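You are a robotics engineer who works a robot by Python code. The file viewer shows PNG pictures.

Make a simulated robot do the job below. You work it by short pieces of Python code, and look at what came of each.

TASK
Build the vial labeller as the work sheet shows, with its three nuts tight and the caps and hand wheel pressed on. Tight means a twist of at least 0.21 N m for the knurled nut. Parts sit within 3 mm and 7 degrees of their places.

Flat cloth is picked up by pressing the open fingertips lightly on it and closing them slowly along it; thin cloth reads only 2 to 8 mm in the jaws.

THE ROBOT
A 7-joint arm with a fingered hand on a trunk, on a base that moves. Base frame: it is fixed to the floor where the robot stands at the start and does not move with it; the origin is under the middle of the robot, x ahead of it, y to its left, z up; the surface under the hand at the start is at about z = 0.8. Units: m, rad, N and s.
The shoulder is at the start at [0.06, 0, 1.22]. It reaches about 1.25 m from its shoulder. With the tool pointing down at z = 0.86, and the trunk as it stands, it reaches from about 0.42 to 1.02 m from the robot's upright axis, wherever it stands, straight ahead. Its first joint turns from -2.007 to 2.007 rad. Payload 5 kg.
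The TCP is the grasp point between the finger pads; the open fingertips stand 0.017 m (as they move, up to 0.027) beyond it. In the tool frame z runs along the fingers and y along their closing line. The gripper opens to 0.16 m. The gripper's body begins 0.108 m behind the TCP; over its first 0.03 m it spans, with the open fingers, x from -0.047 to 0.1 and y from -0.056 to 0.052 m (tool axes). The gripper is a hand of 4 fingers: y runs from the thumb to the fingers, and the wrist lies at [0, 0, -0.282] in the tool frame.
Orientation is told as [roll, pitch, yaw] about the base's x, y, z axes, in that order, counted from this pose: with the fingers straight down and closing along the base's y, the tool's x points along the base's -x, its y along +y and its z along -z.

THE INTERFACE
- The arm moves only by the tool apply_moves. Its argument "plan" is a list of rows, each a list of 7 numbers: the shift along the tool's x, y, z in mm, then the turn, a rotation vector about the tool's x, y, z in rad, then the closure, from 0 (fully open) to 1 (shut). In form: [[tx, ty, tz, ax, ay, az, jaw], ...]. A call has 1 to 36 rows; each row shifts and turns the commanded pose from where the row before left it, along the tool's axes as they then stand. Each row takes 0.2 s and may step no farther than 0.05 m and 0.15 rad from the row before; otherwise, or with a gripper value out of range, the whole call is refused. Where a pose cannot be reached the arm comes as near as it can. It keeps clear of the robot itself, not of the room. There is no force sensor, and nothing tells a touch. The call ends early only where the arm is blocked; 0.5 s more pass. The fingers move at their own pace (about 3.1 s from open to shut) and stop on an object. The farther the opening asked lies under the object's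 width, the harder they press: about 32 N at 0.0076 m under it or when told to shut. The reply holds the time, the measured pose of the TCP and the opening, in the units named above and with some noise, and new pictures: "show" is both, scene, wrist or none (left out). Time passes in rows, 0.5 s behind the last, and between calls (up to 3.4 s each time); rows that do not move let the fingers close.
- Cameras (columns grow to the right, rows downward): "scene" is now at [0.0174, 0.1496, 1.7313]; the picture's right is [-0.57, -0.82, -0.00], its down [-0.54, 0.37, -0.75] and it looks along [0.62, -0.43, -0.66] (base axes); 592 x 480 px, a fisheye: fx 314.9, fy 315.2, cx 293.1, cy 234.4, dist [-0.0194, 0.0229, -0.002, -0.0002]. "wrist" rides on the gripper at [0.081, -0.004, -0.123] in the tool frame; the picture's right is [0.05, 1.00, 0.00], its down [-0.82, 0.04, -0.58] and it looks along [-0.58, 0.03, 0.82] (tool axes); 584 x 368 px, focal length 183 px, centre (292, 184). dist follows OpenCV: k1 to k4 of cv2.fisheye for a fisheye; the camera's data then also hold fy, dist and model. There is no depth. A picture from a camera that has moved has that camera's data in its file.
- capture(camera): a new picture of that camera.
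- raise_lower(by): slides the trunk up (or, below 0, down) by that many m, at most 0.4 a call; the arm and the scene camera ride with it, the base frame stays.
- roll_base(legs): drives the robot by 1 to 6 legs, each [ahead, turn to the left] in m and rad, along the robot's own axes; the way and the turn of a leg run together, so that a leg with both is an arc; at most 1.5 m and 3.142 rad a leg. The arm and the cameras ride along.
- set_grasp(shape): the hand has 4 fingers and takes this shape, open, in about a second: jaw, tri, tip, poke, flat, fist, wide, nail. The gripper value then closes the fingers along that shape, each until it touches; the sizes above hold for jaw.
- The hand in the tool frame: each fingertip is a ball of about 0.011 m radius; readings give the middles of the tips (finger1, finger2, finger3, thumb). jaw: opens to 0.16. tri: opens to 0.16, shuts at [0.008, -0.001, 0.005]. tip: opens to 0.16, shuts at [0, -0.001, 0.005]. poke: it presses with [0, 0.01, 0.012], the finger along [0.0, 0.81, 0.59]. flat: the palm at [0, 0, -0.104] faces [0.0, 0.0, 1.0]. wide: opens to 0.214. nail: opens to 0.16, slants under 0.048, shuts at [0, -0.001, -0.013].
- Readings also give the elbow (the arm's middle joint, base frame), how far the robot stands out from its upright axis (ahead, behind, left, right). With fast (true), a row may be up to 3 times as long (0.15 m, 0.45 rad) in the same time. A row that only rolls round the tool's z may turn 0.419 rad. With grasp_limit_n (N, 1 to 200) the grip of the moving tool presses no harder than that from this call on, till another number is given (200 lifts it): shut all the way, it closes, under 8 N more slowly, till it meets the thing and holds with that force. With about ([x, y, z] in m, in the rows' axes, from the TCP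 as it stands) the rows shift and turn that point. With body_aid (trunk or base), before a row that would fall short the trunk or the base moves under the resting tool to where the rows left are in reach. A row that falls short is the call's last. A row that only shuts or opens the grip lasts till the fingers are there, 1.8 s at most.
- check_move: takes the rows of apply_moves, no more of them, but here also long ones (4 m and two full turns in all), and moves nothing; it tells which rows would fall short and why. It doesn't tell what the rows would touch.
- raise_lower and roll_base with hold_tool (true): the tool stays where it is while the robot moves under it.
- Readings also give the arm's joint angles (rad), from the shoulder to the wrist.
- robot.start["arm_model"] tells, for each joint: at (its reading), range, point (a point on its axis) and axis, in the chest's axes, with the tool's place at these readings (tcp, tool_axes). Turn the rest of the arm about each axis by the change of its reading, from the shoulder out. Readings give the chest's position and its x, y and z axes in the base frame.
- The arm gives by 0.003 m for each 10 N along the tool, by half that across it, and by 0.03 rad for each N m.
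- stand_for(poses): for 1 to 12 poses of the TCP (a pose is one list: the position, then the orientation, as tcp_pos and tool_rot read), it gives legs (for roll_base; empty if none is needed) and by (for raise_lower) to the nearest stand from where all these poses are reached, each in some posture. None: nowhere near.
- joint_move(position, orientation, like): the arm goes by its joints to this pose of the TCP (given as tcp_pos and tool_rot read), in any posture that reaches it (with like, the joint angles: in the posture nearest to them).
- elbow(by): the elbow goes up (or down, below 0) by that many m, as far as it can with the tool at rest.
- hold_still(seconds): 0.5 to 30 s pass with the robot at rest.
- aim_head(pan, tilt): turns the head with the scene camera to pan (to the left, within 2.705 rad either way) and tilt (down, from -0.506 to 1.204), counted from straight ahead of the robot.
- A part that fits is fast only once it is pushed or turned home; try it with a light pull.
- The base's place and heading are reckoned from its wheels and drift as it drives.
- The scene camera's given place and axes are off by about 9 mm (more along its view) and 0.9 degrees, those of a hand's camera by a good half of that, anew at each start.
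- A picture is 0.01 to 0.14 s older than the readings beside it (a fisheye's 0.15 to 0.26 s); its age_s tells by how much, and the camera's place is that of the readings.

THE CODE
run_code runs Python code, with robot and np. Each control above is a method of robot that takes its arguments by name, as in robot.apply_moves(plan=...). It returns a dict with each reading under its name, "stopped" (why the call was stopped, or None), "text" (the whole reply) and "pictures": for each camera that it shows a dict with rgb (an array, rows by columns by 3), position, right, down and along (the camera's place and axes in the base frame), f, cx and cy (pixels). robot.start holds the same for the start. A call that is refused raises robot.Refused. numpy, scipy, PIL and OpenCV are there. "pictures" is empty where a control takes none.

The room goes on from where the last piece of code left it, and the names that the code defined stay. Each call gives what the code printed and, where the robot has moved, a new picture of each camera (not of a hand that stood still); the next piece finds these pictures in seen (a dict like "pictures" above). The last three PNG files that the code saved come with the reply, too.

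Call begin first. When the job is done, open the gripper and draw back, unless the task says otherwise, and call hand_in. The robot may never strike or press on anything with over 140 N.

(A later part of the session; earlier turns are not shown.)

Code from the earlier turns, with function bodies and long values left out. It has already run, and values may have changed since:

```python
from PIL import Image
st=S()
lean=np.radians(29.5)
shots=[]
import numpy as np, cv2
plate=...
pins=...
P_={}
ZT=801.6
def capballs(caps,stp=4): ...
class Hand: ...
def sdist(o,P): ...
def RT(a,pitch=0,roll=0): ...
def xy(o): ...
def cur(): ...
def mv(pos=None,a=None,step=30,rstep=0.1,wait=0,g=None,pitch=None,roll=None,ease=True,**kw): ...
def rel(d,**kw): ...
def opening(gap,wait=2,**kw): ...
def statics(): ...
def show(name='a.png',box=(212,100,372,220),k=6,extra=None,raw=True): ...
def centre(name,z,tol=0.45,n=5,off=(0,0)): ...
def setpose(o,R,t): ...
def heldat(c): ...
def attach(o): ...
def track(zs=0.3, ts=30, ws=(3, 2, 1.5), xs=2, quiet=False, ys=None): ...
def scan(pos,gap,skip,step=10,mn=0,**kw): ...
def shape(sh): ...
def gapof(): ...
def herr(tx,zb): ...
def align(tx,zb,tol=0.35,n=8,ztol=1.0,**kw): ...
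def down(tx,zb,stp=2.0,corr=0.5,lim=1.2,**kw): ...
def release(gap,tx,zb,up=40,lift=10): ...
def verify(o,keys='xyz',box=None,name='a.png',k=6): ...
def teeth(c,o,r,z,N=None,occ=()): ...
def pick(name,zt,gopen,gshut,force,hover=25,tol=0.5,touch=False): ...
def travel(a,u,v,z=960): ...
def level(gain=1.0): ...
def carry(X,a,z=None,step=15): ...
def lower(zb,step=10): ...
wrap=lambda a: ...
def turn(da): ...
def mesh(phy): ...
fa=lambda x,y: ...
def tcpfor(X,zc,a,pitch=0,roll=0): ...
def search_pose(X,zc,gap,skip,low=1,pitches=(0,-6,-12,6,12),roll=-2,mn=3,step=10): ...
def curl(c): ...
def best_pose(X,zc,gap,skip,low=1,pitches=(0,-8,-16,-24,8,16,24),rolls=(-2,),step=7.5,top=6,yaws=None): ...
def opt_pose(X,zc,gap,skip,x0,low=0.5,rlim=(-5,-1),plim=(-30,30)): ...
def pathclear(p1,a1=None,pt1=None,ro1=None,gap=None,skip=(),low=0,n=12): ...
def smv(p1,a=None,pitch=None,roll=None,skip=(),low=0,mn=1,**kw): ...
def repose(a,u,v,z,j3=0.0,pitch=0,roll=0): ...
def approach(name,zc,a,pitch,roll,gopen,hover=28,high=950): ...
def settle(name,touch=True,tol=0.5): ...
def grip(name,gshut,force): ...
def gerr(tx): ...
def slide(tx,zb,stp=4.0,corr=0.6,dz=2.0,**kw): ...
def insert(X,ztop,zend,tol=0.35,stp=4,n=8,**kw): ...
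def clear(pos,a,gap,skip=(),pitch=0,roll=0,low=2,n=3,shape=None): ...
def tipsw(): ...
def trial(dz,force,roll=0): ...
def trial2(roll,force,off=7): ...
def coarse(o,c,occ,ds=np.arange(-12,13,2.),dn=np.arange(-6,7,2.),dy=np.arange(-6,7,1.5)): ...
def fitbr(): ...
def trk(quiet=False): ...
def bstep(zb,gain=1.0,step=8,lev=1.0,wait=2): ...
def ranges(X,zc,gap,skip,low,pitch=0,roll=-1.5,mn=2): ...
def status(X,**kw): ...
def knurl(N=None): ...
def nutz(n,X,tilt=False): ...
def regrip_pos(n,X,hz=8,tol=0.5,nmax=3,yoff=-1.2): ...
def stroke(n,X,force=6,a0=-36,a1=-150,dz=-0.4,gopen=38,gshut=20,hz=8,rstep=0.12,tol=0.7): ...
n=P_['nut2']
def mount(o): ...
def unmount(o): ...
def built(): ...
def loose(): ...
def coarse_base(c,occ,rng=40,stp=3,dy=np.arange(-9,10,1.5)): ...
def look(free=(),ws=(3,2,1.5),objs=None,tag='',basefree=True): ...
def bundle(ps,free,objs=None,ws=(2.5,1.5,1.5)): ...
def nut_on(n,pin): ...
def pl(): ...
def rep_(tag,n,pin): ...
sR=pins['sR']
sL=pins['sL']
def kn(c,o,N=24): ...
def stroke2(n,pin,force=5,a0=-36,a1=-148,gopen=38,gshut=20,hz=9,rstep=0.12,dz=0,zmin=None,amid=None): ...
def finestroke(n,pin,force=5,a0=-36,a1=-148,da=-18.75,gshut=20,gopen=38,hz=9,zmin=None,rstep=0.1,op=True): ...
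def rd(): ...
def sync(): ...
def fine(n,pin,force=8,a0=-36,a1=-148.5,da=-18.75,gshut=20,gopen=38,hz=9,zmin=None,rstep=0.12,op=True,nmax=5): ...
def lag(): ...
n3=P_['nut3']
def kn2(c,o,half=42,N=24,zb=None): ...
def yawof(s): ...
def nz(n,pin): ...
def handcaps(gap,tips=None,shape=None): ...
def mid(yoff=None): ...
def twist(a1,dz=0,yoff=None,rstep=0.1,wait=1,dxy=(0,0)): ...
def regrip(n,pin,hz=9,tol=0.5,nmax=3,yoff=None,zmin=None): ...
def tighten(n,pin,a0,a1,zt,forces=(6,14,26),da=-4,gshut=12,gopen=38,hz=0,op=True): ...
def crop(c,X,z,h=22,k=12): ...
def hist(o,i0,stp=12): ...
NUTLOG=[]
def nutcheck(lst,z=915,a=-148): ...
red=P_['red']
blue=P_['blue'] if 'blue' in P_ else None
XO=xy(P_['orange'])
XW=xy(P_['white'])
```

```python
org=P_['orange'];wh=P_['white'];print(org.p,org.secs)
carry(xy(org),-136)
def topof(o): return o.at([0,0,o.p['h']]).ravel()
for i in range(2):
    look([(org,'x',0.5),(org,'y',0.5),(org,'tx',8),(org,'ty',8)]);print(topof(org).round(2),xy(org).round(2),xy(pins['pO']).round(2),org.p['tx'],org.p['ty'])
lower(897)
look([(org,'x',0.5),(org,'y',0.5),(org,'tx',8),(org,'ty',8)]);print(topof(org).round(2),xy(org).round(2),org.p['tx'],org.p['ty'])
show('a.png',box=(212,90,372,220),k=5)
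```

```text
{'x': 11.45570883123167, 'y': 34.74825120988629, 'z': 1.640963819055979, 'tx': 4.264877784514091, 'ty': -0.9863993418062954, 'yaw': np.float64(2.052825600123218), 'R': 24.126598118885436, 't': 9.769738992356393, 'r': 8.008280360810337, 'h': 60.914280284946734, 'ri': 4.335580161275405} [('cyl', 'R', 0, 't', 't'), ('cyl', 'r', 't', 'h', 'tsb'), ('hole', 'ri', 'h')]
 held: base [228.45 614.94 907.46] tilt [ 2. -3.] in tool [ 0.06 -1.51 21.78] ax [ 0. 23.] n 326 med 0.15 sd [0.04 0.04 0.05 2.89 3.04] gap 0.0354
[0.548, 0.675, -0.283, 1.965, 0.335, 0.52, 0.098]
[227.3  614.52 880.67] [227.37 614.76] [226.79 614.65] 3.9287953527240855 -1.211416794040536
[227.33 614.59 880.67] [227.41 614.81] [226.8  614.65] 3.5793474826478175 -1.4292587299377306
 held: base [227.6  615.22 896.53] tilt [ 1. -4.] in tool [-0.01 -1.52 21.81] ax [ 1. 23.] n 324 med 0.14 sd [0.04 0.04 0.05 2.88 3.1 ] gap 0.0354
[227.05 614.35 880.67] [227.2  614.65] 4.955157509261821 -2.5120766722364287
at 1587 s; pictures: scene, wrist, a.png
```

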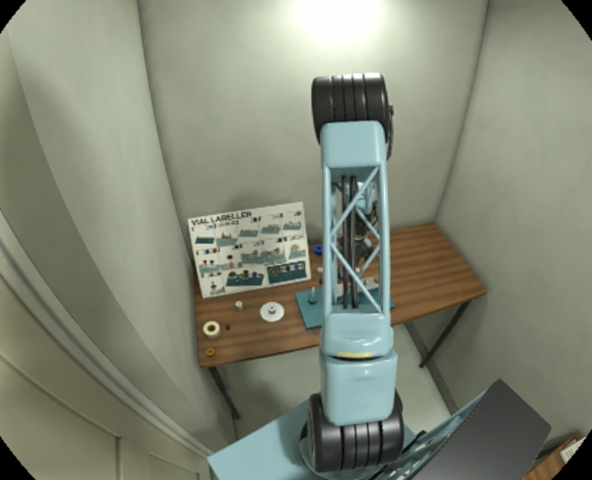

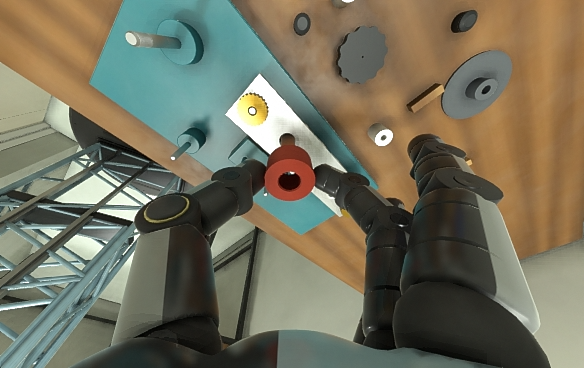

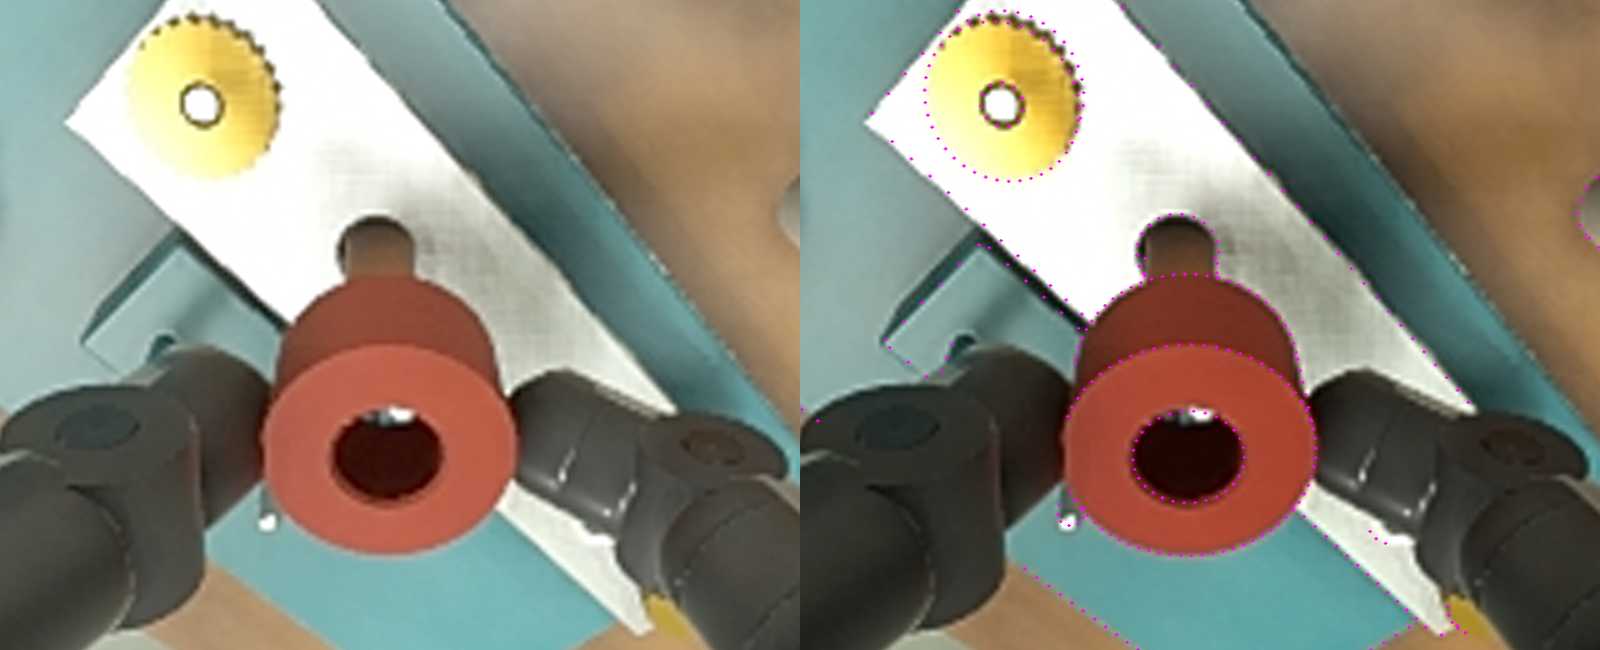

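```python
bundle([shots[NUTLOG[0][3]],shots[NUTLOG[1][3]]],[(org,'x',0.5),(org,'y',0.5),(org,'tx',8),(org,'ty',8),(wh,'x',0.5),(wh,'y',0.5),(wh,'tx',8),(wh,'ty',8)])
XO=topof(org)[:2];print(XO,topof(wh))
print(clear(tcpfor(XO,858.5,-136,0,-1.5),-136,46,['red','orange','pO'],0,-1.5,2))
ok=insert(XO,880.7,843,stp=4);print(ok,pl())
show('a.png',box=(212,100,372,230),k=5)
```

```text
orange.x=11.54(+0.17) orange.y=34.60(-0.05) orange.tx=3.61(-1.35) orange.ty=0.24(+2.75) white.x=90.75(+0.14) white.y=34.00(-0.13) white.tx=-5.20(-1.59) white.ty=-1.52(+0.22) 
med 0.21298450899940613
[227.3889 614.3829] [306.5084 613.8893 864.5306]
[('bridge', 5.8), ('block', 8.8), ('nut3', 9.2)]
 held: base [227.39 613.81 884.04] tilt [ 1. -3.] in tool [ 0.01 -1.53 21.82] ax [ 1. 23.] n 325 med 0.14 sd [0.04 0.04 0.05 2.89 3.12] gap 0.0354
 align err [-0.02  0.58 -0.3 ] tilt [ 1. -3.] in tool [-0.01 -1.51 21.84] gap 35.4 D [ 0.8 -0.3  0.2  0.3  1.2  0.8]
 align err [-0.32 -0.55 -0.07] tilt [ 1. -3.] in tool [-0.   -1.5  21.86] gap 35.4 D [ 1.2  0.3  0.8 -0.6  1.1  1.5]
 align err [0.86 0.09 0.33] tilt [ 1. -2.] in tool [-0.02 -1.53 21.88] gap 35.4 D [0.5 0.2 0.9 0.1 1.6 0.8]
 align err [-0.33  0.18 -0.54] tilt [ 1. -3.] in tool [-0.03 -1.5  21.89] gap 35.4 D [ 0.3 -0.2  0.3  0.   1.6  0.8]
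 align err [ 0.69 -0.12  0.88] tilt [ 2. -2.] in tool [-0.03 -1.5  21.91] gap 35.4 D [ 0.7  0.4  0.4 -0.7  1.5  0.7]
 align err [ 0.51 -0.38 -0.86] tilt [ 1. -3.] in tool [-0.04 -1.52 21.92] gap 35.4 D [ 0.7  0.2 -0.1  0.3  1.3  0.7]
 align err [ 0.33 -0.71 -0.27] tilt [ 1. -3.] in tool [-0.06 -1.5  21.93] gap 35.4 D [ 0.7 -0.3  0.4 -1.1  0.4  1.4]
 align err [-0.59  0.29  0.33] tilt [ 0. -4.] in tool [-0.07 -1.5  21.95] gap 35.4 D [ 1.1 -0.4  0.2 -1.1  0.8  0.7]
 down err [-0.65  0.2  -3.75] tilt [ 1. -5.] in tool [-0.09 -1.47 21.96] gap 35.4 cmd-true [ 0.4 -0.2 -0.1]
 down err [-0.69  0.12 -2.48] tilt [ 2. -3.] in tool [-0.08 -1.48 21.98] gap 35.4 cmd-true [ 0.1 -0.2 -0.8]
 down err [-0.92 -0.29 -0.26] tilt [5. 0.] in tool [-0.   -1.48 21.99] gap 35.4 cmd-true [-0.4 -0.5 -0.6]
 slide base err [ -0.05  -0.85 -30.89] grip err [ 0.03 -0.82] tilt [ 2. -5.] gap 35.4 dz -0.0
 slide base err [ -0.06   0.2  -26.91] grip err [0.03 0.22] tilt [ 1. -5.] gap 35.4 dz -0.1
 slide base err [ -0.09   0.25 -22.49] grip err [-0.01  0.27] tilt [ 1. -5.] gap 35.4 dz 0.3
 slide base err [ -0.38  -0.92 -18.05] grip err [-0.34 -0.91] tilt [ 1. -2.] gap 35.4 dz 0.8
 slide base err [  0.06   0.99 -14.68] grip err [0.1  1.01] tilt [ 1. -2.] gap 35.4 dz 0.1
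 slide base err [ -0.45  -0.55 -10.03] grip err [-0.43 -0.6 ] tilt [-3. -1.] gap 35.4 dz 0.8
 slide base err [-0.04  0.52 -6.09] grip err [-0.01  0.52] tilt [ 0. -2.] gap 35.4 dz 0.8
 slide base err [-0.04  0.25 -1.2 ] grip err [-0.02  0.25] tilt [ 0. -1.] gap 35.4 dz 1.7
 slide base err [-0.86  0.19 -1.09] grip err [-0.88  0.19] tilt [0. 1.] gap 35.4 dz 0.6
 slide base err [ 0.19 -0.16  0.5 ] grip err [ 0.2  -0.15] tilt [ 0. -1.] gap 35.4 dz 1.1
True plate [215.7 580. ] -5.4 q 0.26
at 1601 s; pictures: scene, wrist, a.png
```

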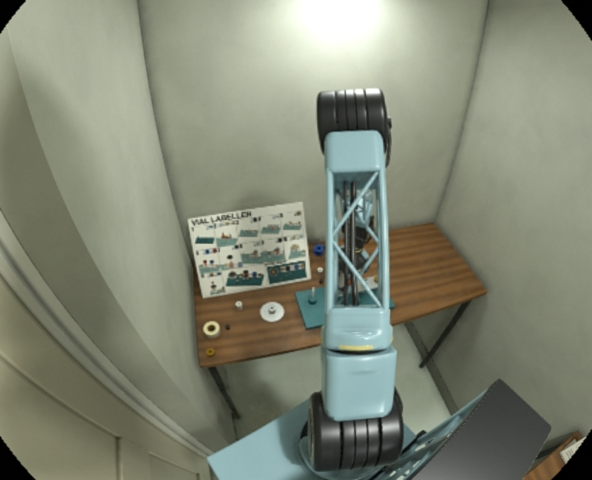

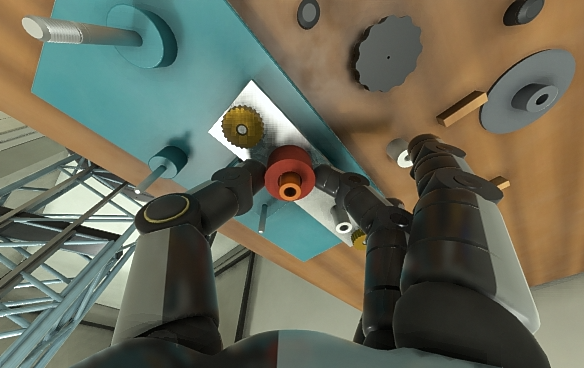

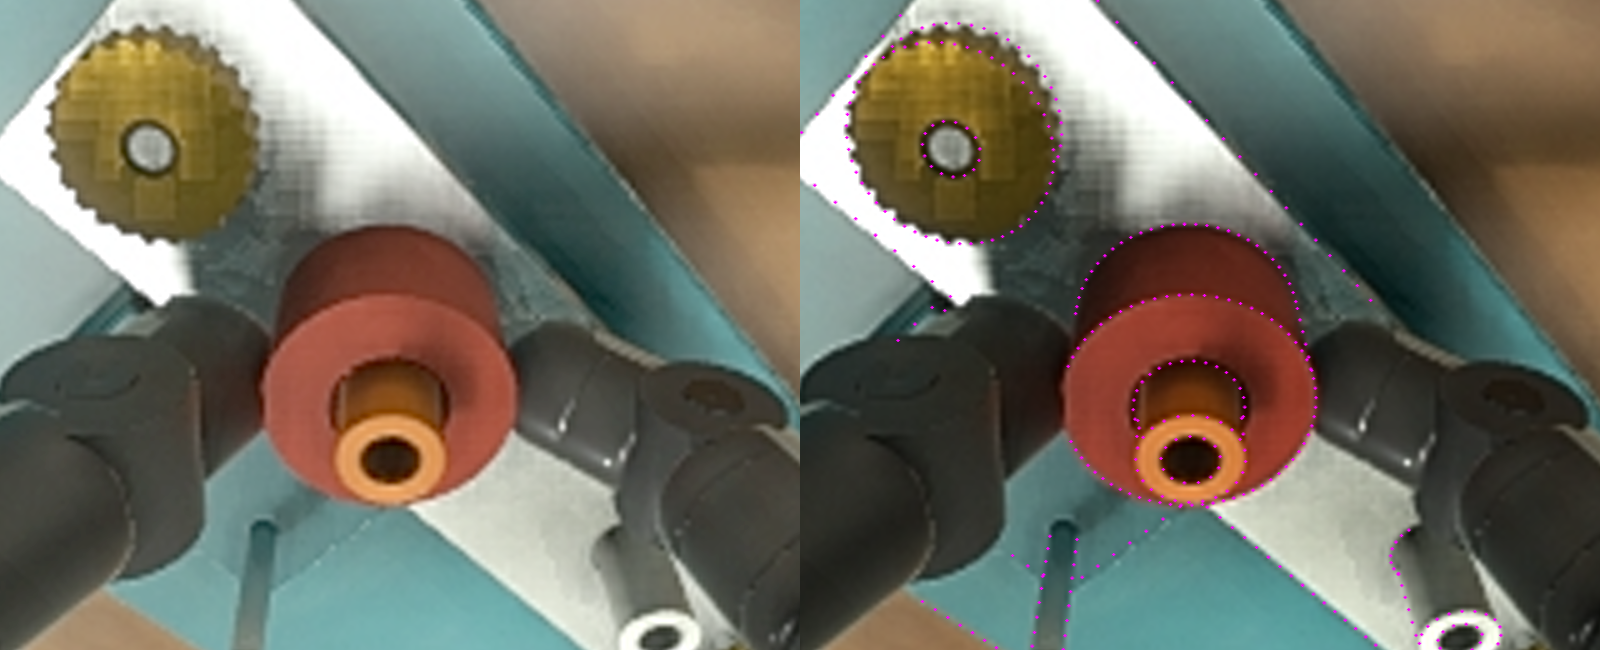

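```python
rel([0,0,-1.5],wait=2);status(XO)
o=release(48,XO,841.5,up=12,lift=6);verify(red,'xyz');mount(red);sync();mv([*cur()[:2],950],step=15)
XB=xy(blue)
for sh in ('tip','jaw'):
    res=[]
    for zc in (815,824):
      for pt in (-32,-24,-16,-8,0,8,16,24,32):
        for ro in (-10,-2,8):
          for a in np.arange(-270,90,10.):
            c=clear(tcpfor(XB,zc,a,pt,ro),a,50,['blue'],pt,ro,1,shape=sh);res.append((c[0][1]-0.05*abs(pt)-0.1*abs(ro+2),zc,float(a),pt,ro,c))
    res.sort(key=lambda t:-t[0]);print(sh)
    for t in res[:8]: print('  ',t[1:])
```

```text
base err [-0.12 -0.3 ] z 841.35 grip err [-0.09 -0.32] tilt [-1. -2.] in tool [-0.09 -1.49 21.96] gap 35.4 dz 0.7 tcpz 863.34
 verify red {'x': np.float64(0.1), 'y': np.float64(0.37), 'z': -0.62} sd [0.12 0.1  0.23]
tip
   (824, -230.0, 0, 8, [('rest1', 0.5), ('table', 2.5), ('back', 5.1)])
   (824, -160.0, 32, -2, [('back', -0.9), ('sheet', 3.5), ('table', 4.3)])
   (824, -230.0, 8, 8, [('table', -1.7), ('wheel', 3.1), ('rest1', 4.1)])
   (824, -220.0, 8, 8, [('table', -1.7), ('disc', 4.9), ('sheet', 6.1)])
   (824, -210.0, 8, 8, [('table', -1.7), ('back', -1.2), ('sheet', 2.0)])
   (815, -160.0, 32, -10, [('sheet', -2.7), ('back', 0.6), ('table', 10.3)])
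   (824, -160.0, 32, -10, [('sheet', -2.7), ('back', 0.6), ('table', 19.3)])
   (824, 70.0, -32, -2, [('wheel', -4.0), ('back', -1.7), ('rol2', 0.2)])
jaw
   (815, 50.0, -32, -2, [('sheet', 16.4), ('back', 19.7), ('wheel', 24.0)])
   (824, 50.0, -32, -2, [('sheet', 16.4), ('back', 19.7), ('wheel', 31.1)])
   (824, 60.0, -32, 8, [('back', 17.0), ('sheet', 19.4), ('wheel', 19.8)])
   (815, 40.0, -32, -10, [('sheet', 16.1), ('back', 27.5), ('rol2', 31.8)])
   (824, 40.0, -32, -10, [('sheet', 16.1), ('back', 27.5), ('rol2', 34.1)])
   (815, -140.0, 32, -10, [('back', 14.7), ('sheet', 19.8), ('rol2', 25.2)])
   (824, -140.0, 32, -10, [('back', 14.7), ('sheet', 19.8), ('cap3', 29.7)])
   (815, 50.0, -32, -10, [('back', 14.6), ('sheet', 19.9), ('wheel', 32.4)])
at 1607 s; pictures: scene, wrist, a.png
```

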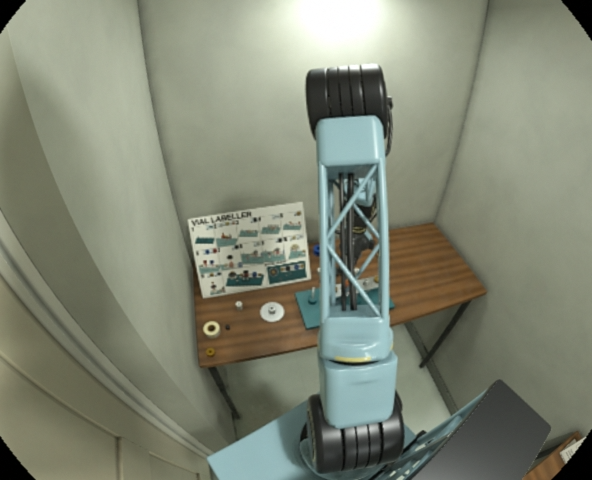

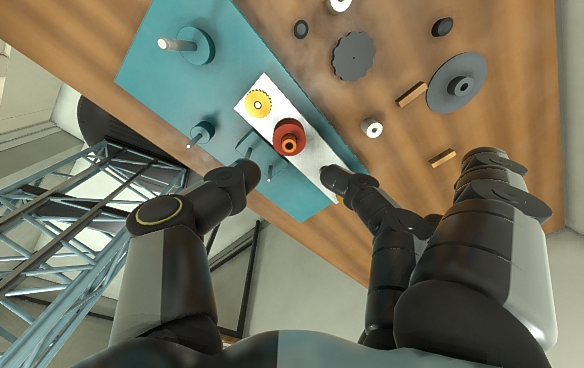

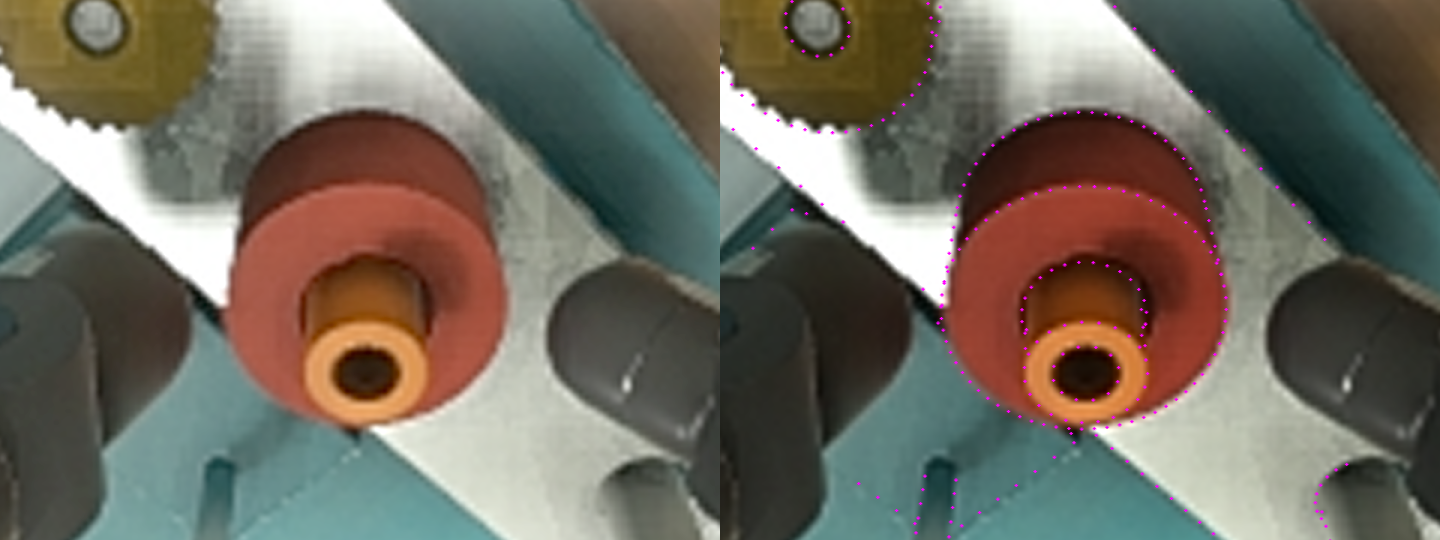

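```python
def lowest(pos,a,gap,pt,ro,sh):
    xs=(0,) if sh=='tip' else (30,0,-30) if sh=='jaw' else (30,0)
    P=np.array([[x,gap/2+11,6] for x in xs]+[[0,-gap/2-13,4]])@RT(a,pt,ro).T+pos
    return (P[:,2]-np.r_[[11]*len(xs),13]).min()-ZT
def srch(X,zcs,gap,skip,sh,low,pts,ros,yaws,top=8):
    res=[]
    for zc in zcs:
      for pt in pts:
        for ro in ros:
          for a in yaws:
            t=tcpfor(X,zc,a,pt,ro);l=lowest(t,a,gap,pt,ro,sh)
            if l<-0.5: continue
            c=clear(t,a,gap,skip,pt,ro,low,shape=sh);res.append((min(c[0][1],12)-0.08*abs(pt)-0.2*abs(ro+1),zc,float(a),pt,ro,round(l,1),c))
    res.sort(key=lambda t:-t[0]);print(sh)
    for t in res[:top]: print('  ',t[1:])
srch(XB,(815,817),50,['blue'],'jaw',1,(-6,-3,0,3,6),(-4,-1,3,6),np.arange(-270,90,5.))
srch(XB,(825.5,),50,['blue'],'jaw',1,(-20,-10,0,10,20),(-4,-1,3,6),np.arange(-270,90,5.))
srch(XB,(815.5,),50,['blue'],'tip',0.5,(-36,-28,-20,-12,-6,0,6,12,20,28,36),(-4,-1,3),np.arange(-270,90,5.))
```

```text
jaw
   (817, -235.0, 0, 6, np.float64(-0.4), [('back', 1.8), ('cap3', 10.3), ('sheet', 18.6)])
   (817, -230.0, 0, 6, np.float64(-0.4), [('back', 1.5), ('cap3', 11.7), ('sheet', 16.8)])
   (817, -230.0, 3, 3, np.float64(-0.0), [('back', 0.9), ('sheet', 8.5), ('cap3', 15.4)])
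   (817, -235.0, 3, 3, np.float64(-0.0), [('back', 0.7), ('sheet', 7.9), ('cap3', 13.2)])
   (817, 50.0, -6, -4, np.float64(0.7), [('back', 0.4), ('sheet', 1.7), ('rol2', 38.8)])
   (817, 50.0, -6, -1, np.float64(0.9), [('sheet', -0.5), ('back', 2.8), ('rol2', 37.2)])
   (817, 0.0, 0, -4, np.float64(0.7), [('sheet', -0.5), ('back', 18.3), ('cap3', 29.6)])
   (817, 0.0, -3, -4, np.float64(0.7), [('sheet', -0.6), ('back', 23.6), ('cap3', 29.3)])
jaw
   (825.5, 50.0, -20, -1, np.float64(2.3), [('sheet', 10.6), ('back', 12.6), ('rol2', 36.1)])
   (825.5, 55.0, -20, 3, np.float64(-0.2), [('back', 11.2), ('sheet', 11.8), ('wheel', 36.0)])
   (825.5, 50.0, -20, -4, np.float64(4.2), [('back', 10.3), ('sheet', 11.7), ('rol2', 37.4)])
   (825.5, 45.0, -20, -4, np.float64(4.2), [('sheet', 9.8), ('back', 15.6), ('rol2', 35.9)])
   (825.5, -150.0, 20, 3, np.float64(-0.2), [('back', 9.5), ('sheet', 12.0), ('cap3', 19.9)])
   (825.5, 45.0, -20, -1, np.float64(2.3), [('sheet', 8.6), ('back', 17.7), ('rol2', 34.7)])
   (825.5, -150.0, 20, -1, np.float64(2.3), [('sheet', 8.3), ('back', 10.6), ('cap3', 20.6)])
   (825.5, -145.0, 20, -4, np.float64(4.2), [('back', 8.8), ('sheet', 10.5), ('cap3', 24.8)])
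tip
   (815.5, -225.0, 6, 3, np.float64(0.0), [('back', 0.8), ('sheet', 1.9), ('rest1', 5.2)])
   (815.5, -230.0, 6, 3, np.float64(0.0), [('sheet', 0.3), ('wheel', 3.8), ('rest1', 4.6)])
   (815.5, -165.0, 28, -1, np.float64(1.1), [('sheet', -1.1), ('table', 1.9), ('disc', 5.1)])
   (815.5, -165.0, 20, 3, np.float64(0.1), [('table', -1.7), ('sheet', 0.8), ('back', 2.4)])
   (815.5, -230.0, 0, 3, np.float64(0.0), [('back', -3.9), ('rest1', 1.8), ('wheel', 5.5)])
   (815.5, -165.0, 20, -1, np.float64(1.2), [('sheet', -3.3), ('back', 2.9), ('table', 6.4)])
   (815.5, -220.0, 6, 3, np.float64(0.0), [('back', -3.8), ('sheet', 2.9), ('table', 6.1)])
   (815.5, -160.0, 28, -1, np.float64(1.1), [('back', -2.9), ('table', 1.9), ('sheet', 3.0)])
at 1607 s; pictures: none, as the robot has not moved
```

```python
smv([260,740,960],a=-150,step=25,wait=3);look([(blue,'x',2),(blue,'y',2)]);print(xy(blue))
c=st.c;im=c.rgb.copy();im=cv2.resize(im,None,fx=3,fy=3,interpolation=cv2.INTER_CUBIC)
def line(P0,P1,col):
    P=np.linspace(P0,P1,60);uv=c.proj(P)
    for p in uv:
        if 0<p[0]<584 and 0<p[1]<368: cv2.circle(im,(int(p[0]*3+1),int(p[1]*3+1)),2,col,-1)
line([127,718,ZT],[127,922,ZT],(255,0,255));line([127,718,ZT],[127,718+273*np.tan(lean),1075],(255,0,0));line([0,922,ZT],[400,922,ZT],(0,255,0));line([127,922,ZT],[127,922,1000],(0,255,255))
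Image.fromarray(im).save('a.png')
```

```text
[199.4684 854.5868]
at 1610 s; pictures: scene, wrist, a.png
```

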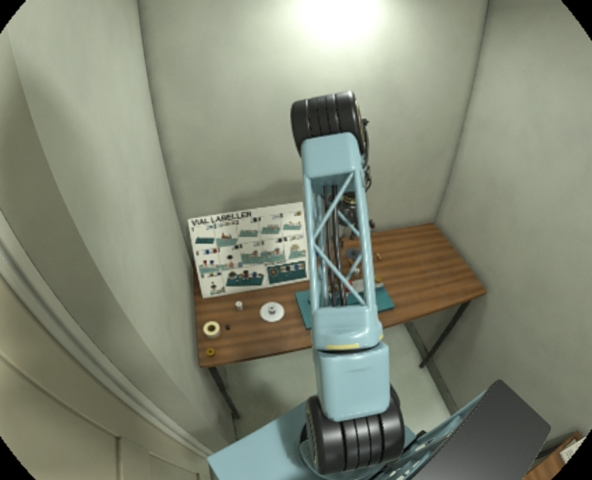

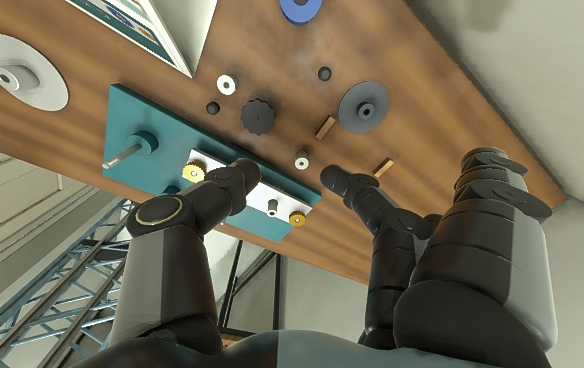

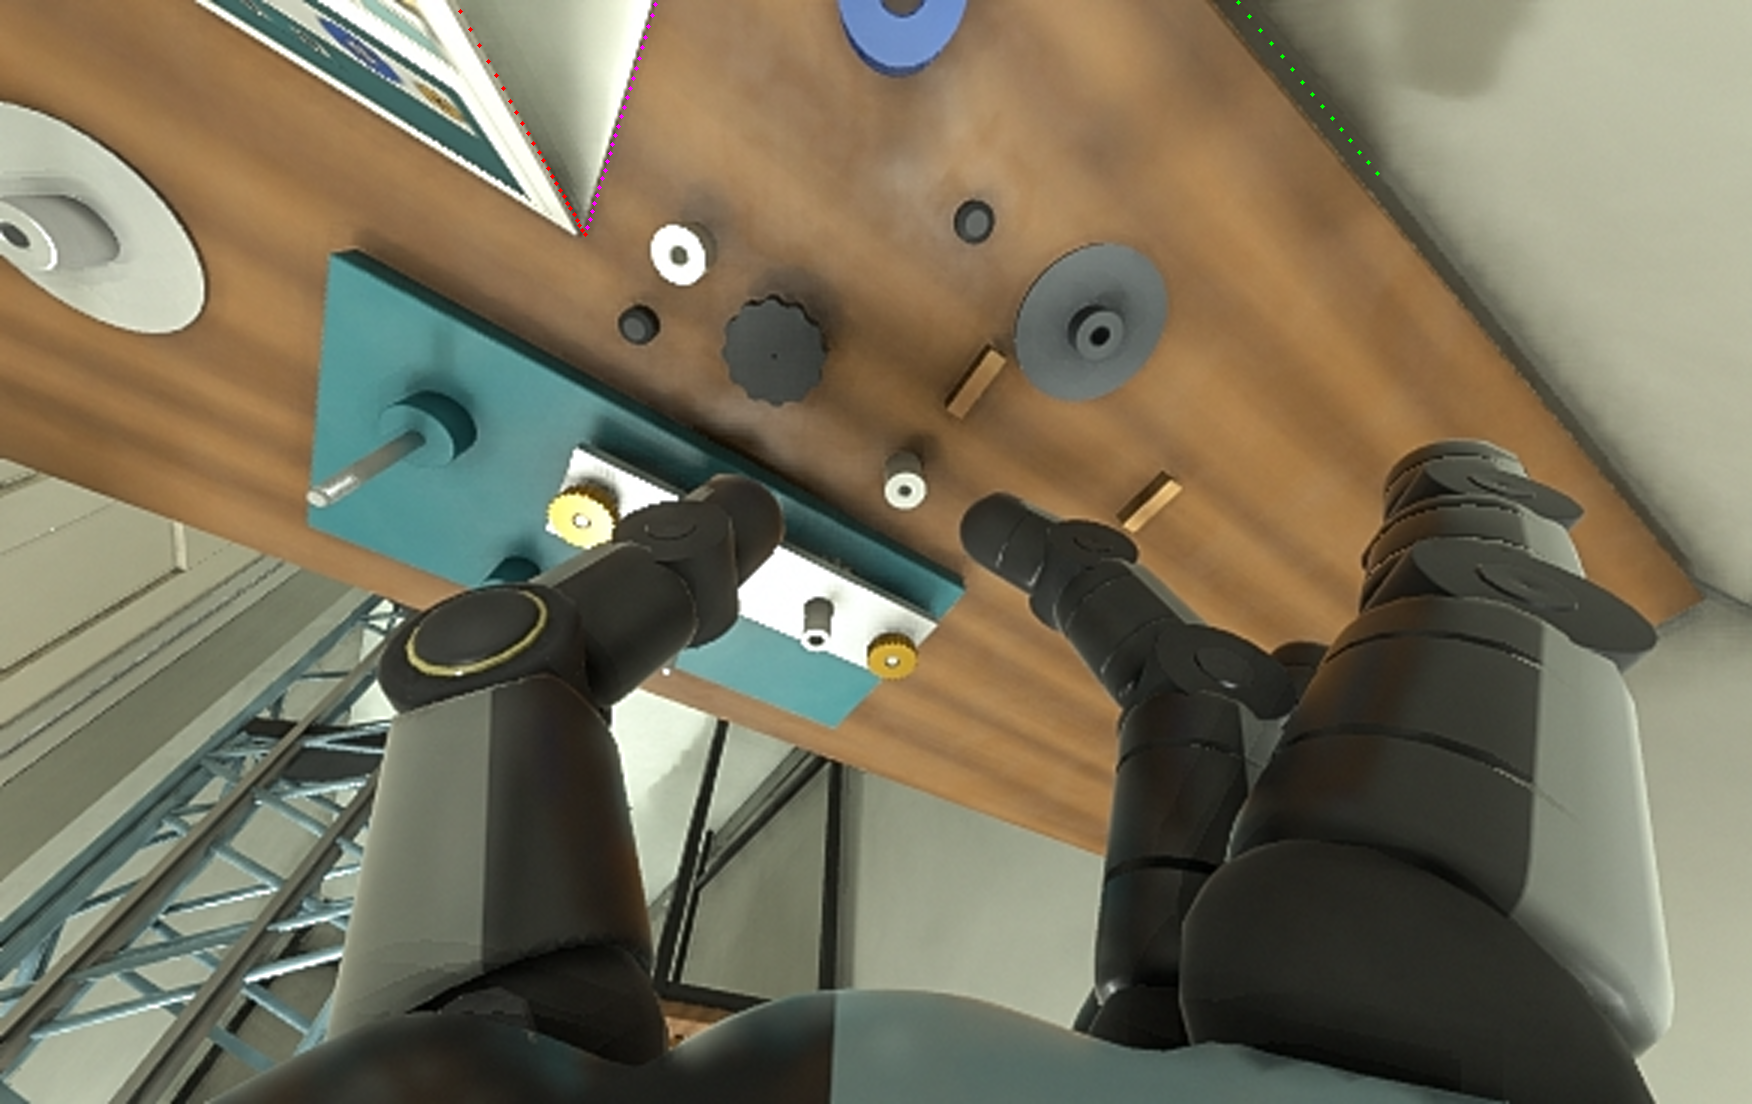

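```python
smv([290,720,960],a=0,step=25,wait=1)
opening(160,wait=0,grasp_limit_n=200);shape('jaw');opening(52,wait=1)
XB=xy(blue);ro=-3.5
for du,z in ((25,950),(25,850),(3,850),(2,815.4),(0,815.4)):
    t=tcpfor(XB+[du,0],z,0,0,ro);print(du,z,clear(t,0,52,['blue'],0,ro,1),round(lowest(t,0,52,0,ro,'jaw'),1))
smv(tcpfor(XB+[25,0],950,0,0,ro),roll=ro,step=20)
smv(tcpfor(XB+[25,0],852,0,0,ro),step=15,wait=2);look([(blue,'x',2),(blue,'y',2)]);print(st.t.round(1),xy(blue),st.r['joint angles']);sync()
show('a.png',box=(172,40,584,300),k=2)
```

```text
25 950 [('back', 18.4), ('sheet', 23.3), ('table', 251.3)] 134.0
25 850 [('back', 18.4), ('sheet', 23.3), ('cap3', 36.9)] 34.0
3 850 [('sheet', 1.3), ('back', 18.4), ('cap3', 41.9)] 34.0
2 815.4 [('sheet', 0.3), ('back', 18.4), ('cap3', 27.8)] -0.6
0 815.4 [('sheet', -1.7), ('back', 18.4), ('cap3', 28.8)] -0.6
[225.3 853.4 855.6] [199.8396 854.306 ] [0.829, 1.122, 0.279, 1.183, -0.244, 0.892, -1.749]
at 1627 s; pictures: scene, wrist, a.png
```

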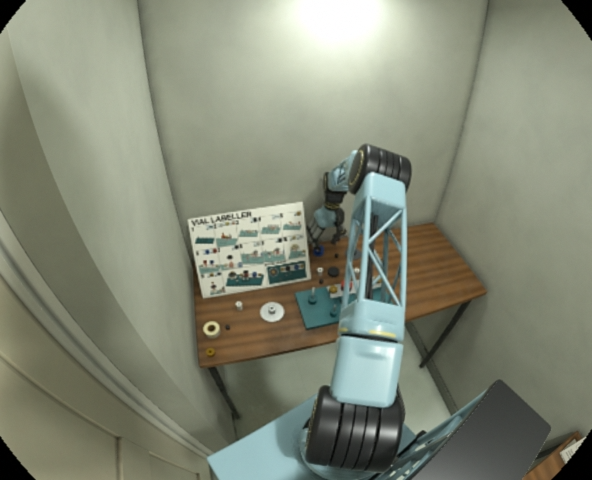

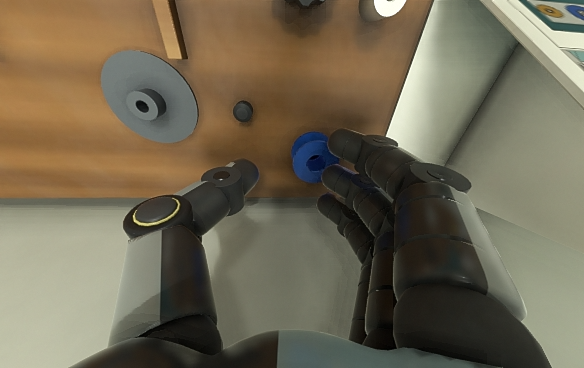

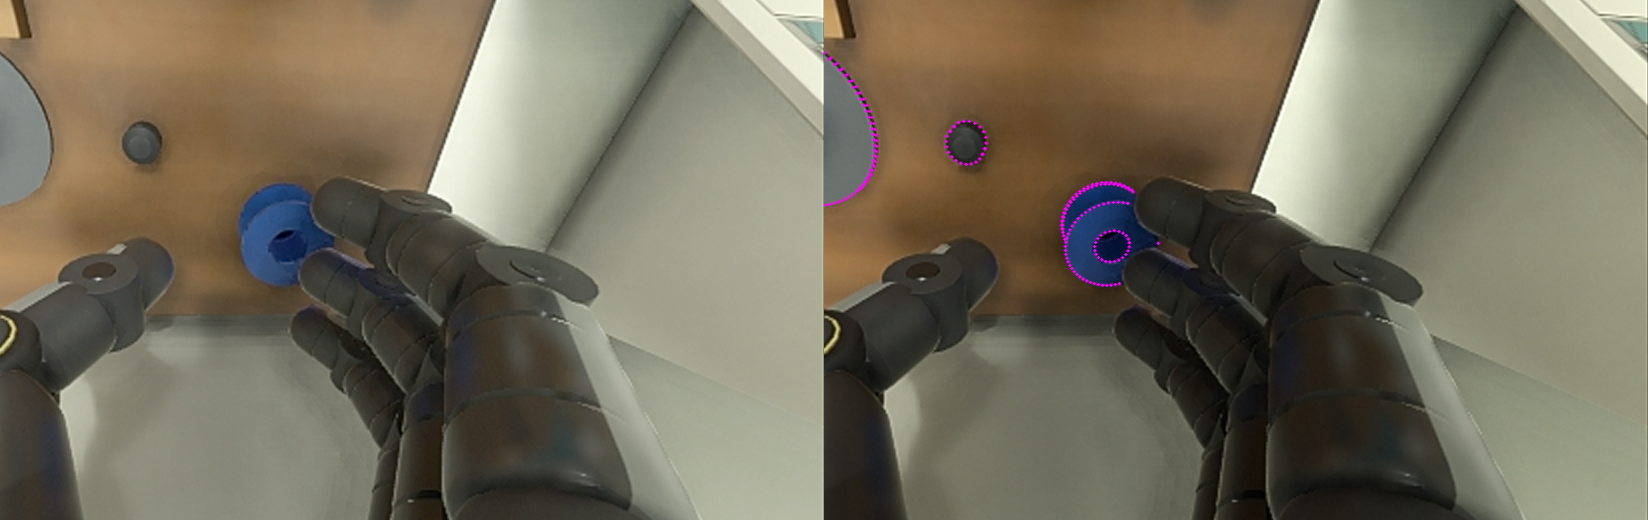

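```python
XB=xy(blue);mv(tcpfor(XB+[1.5,0],846,0,0,ro),step=6,wait=2)
centre('blue',851,tol=0.7,n=3,off=(0,1.5))
rel([0,0,832-st.t[2]],step=5,wait=2);centre('blue',832,tol=0.7,n=3,off=(0,1.5))
rel([0,0,821-st.t[2]],step=4,wait=2);centre('blue',821,tol=0.6,n=3,off=(0,1.2))
print('cmd-true',(cur()-st.t).round(1))
grip('blue',24,5)
show('a.png',box=(212,100,372,230),k=5)
```

```text
centre err [ 0.69 -0.08  0.23] D [ 1.3  0.3  0.2 -1.  -0.6 -0. ] n 641 part [199.84 854.31]
 centre err [ 0.8  -0.72  0.09] D [ 0.3  0.  -0.2 -1.3  0.1 -0.9] n 675 part [200.03 854.3 ]
 centre err [-0.59 -0.92 -0.49] D [ 1.1 -0.7 -0.3 -2.1 -1.  -1.1] n 672 part [200.13 854.06]
 centre err [-0.36  0.66 -0.43] D [ 1.   0.   0.  -1.7 -0.4 -0.5] n 683 part [199.86 854.21]
 centre err [-0.41  0.14  0.33] D [ 0.9 -0.4 -0.  -1.7 -0.9 -0.7] n 710 part [200.11 854.09]
cmd-true [-0.2 -1.1 -0.2]
 gap 0.0292 [[30.0, 23.0, 6.0], [0.0, 26.0, 6.0], [-30.0, 23.0, 6.0], [-0.0, -26.0, 2.0]]
 held: base [199.33 856.2  801.48] tilt [20. -2.] in tool [-2.18  1.18 18.56] ax [23. 66.] n 367 med 0.44 sd [0.06 0.06 0.05 3.7  4.3 ] gap 0.0292
 held: base [199.36 856.34 806.83] tilt [30.  8.] in tool [-2.44  1.36 18.52] ax [33. 57.] n 369 med 0.37 sd [0.06 0.06 0.05 3.68 4.33] gap 0.0293
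at 1636 s; pictures: scene, wrist, a.png
```

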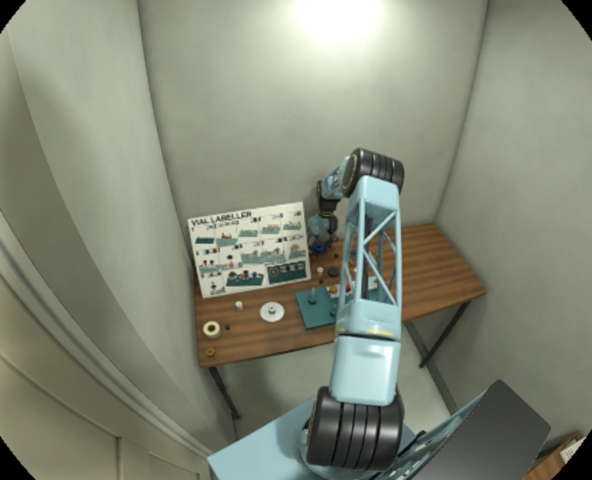

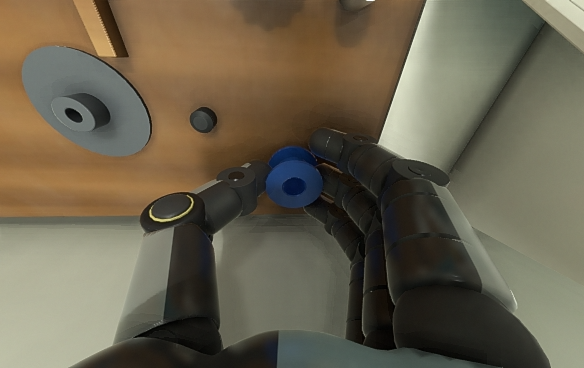

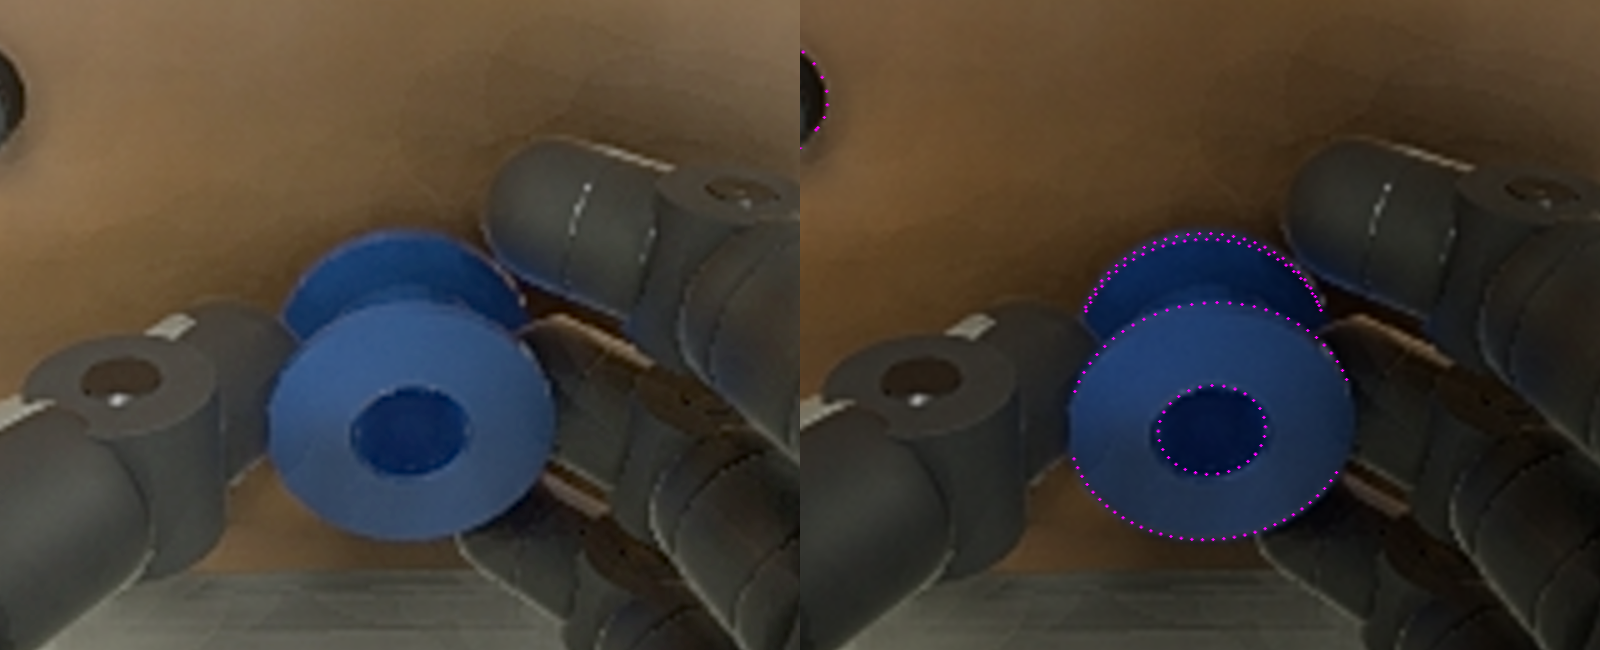

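```python
rel([4,-3,12],step=5);rel([22,-15,20],step=8);rel([15,-15,70],step=15,wait=2)
look();track(zs=1.5,ts=40);blue.p['ri']=8.8;look();track(zs=1.5,ts=40)
XW=topof(wh)[:2]
for a in range(-60,-125,-10): print(a,clear(tcpfor(XW,856,a,0,ro),a,50,['blue','white','pW','bridge'],0,ro,1))
```

```text
held: base [239.28 822.04 910.35] tilt [26. 28.] in tool [-1.69  1.79 17.46] ax [30. 38.] n 384 med 0.22 sd [0.04 0.08 0.13 2.72 3.29] gap 0.0293
 held: base [239.26 822.08 910.22] tilt [27. 33.] in tool [-1.73  1.81 17.61] ax [31. 33.] n 384 med 0.21 sd [0.04 0.08 0.13 2.69 3.29] gap 0.0293
-60 [('red', 7.4), ('yellow', 17.4), ('orange', 18.0)]
-70 [('red', 14.0), ('yellow', 18.0), ('pY', 22.9)]
-80 [('yellow', 20.3), ('red', 21.6), ('nut2', 22.6)]
-90 [('nut2', 15.2), ('yellow', 23.7), ('plate', 24.6)]
-100 [('nut2', 7.4), ('sR', 18.5), ('sp1', 23.3)]
-110 [('nut2', -0.5), ('sR', 10.6), ('sp1', 18.2)]
-120 [('nut2', -8.2), ('sR', 2.7), ('sp1', 14.7)]
at 1642 s; pictures: scene, wrist
```

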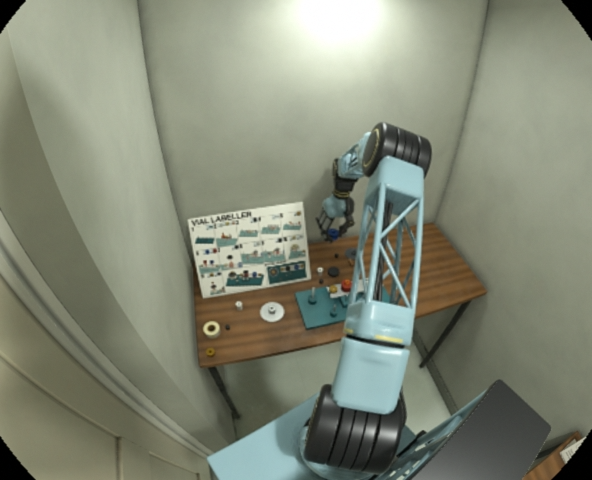

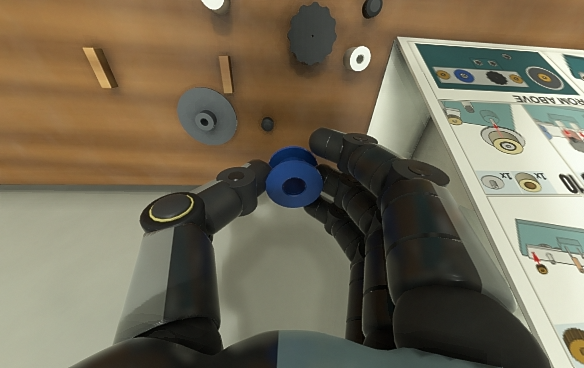

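```python
sync();mv([280,740,935],step=20)
carry(XW,-82,z=930);sync();level();look();track(zs=0.5);print(st.pitch,st.roll)
lower(878);XW=topof(wh)[:2]
ok=insert(XW,864.5,845,stp=4,tol=0.5,n=5);print(ok,pl())
show('a.png',box=(212,100,372,230),k=5)
```

```text
held: base [305.69 613.57 912.77] tilt [ 30. -13.] in tool [-1.53  1.67 17.58] ax [24. 32.] n 387 med 0.24 sd [0.04 0.04 0.05 3.32 2.72] gap 0.0291
[0.874, 0.688, -0.045, 1.897, 0.148, 0.52, -0.812]
 held: base [305.64 613.61 912.64] tilt [5. 5.] in tool [-1.29  1.43 17.39] ax [15. 27.] n 385 med 0.3 sd [0.08 0.04 0.13 3.42 2.97] gap 0.0286
0.9654799340279764 -1.9016094960492638
 held: base [304.81 613.23 877.51] tilt [5. 7.] in tool [-1.21  1.45 17.38] ax [13. 26.] n 385 med 0.31 sd [0.04 0.04 0.05 3.47 3.05] gap 0.0286
 held: base [305.93 614.16 868.47] tilt [5. 6.] in tool [-1.26  1.44 17.38] ax [13. 27.] n 386 med 0.3 sd [0.04 0.04 0.05 3.51 3.09] gap 0.0286
 align err [ 0.41 -0.42 -1.01] tilt [5. 8.] in tool [-1.25  1.44 17.38] gap 28.6 D [ 0.8 -0.4 -0.3 -0.3 -0.2  0.2]
 align err [0.58 0.54 0.33] tilt [ 3. 13.] in tool [-1.24  1.45 17.37] gap 28.6 D [ 0.4 -0.5  0.  -0.   0.1  0.7]
 align err [-0.57  0.57 -0.48] tilt [ 1. 18.] in tool [-1.17  1.43 17.38] gap 28.6 D [ 0.4 -0.3  0.5 -0.  -0.1  0.6]
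 align err [0.32 0.23 0.75] tilt [-2. 26.] in tool [-1.11  1.43 17.37] gap 28.6 D [ 0.3 -0.4  1.1 -0.4  0.1  0.6]
 down err [ 0.22  0.15 -3.29] tilt [-11.  40.] in tool [-0.99  1.39 17.36] gap 28.6 cmd-true [-0.5  0.2  0.2]
 down err [ 0.56 -0.49 -0.95] tilt [-7. 24.] in tool [-1.36  1.45 17.35] gap 28.6 cmd-true [ 0.3 -0.3  0.6]
 down err [ 0.55 -0.55 -0.76] tilt [-7. 28.] in tool [-1.26  1.43 17.35] gap 28.6 cmd-true [ 0.4 -0.5 -0.2]
 down err [-0.39  0.72 -0.19] tilt [-8. 30.] in tool [-1.23  1.43 17.35] gap 28.6 cmd-true [-0.5  0.6 -0.4]
 slide base err [  0.2   -0.97 -12.48] grip err [-0.19 -1.09] tilt [-9. 32.] gap 28.6 dz 0.3
 slide base err [ 0.15 -0.08 -8.7 ] grip err [-0.2  -0.15] tilt [-6. 28.] gap 28.6 dz 0.1
 slide base err [-0.17 -0.25 -4.5 ] grip err [-0.54 -0.35] tilt [-8. 30.] gap 28.6 dz 0.3
 slide base err [ 0.32  0.43 -0.58] grip err [0.18 0.33] tilt [-8. 11.] gap 28.6 dz 0.3
True plate [216.  579.7] -3.8 q 0.25
at 1659 s; pictures: scene, wrist, a.png
```

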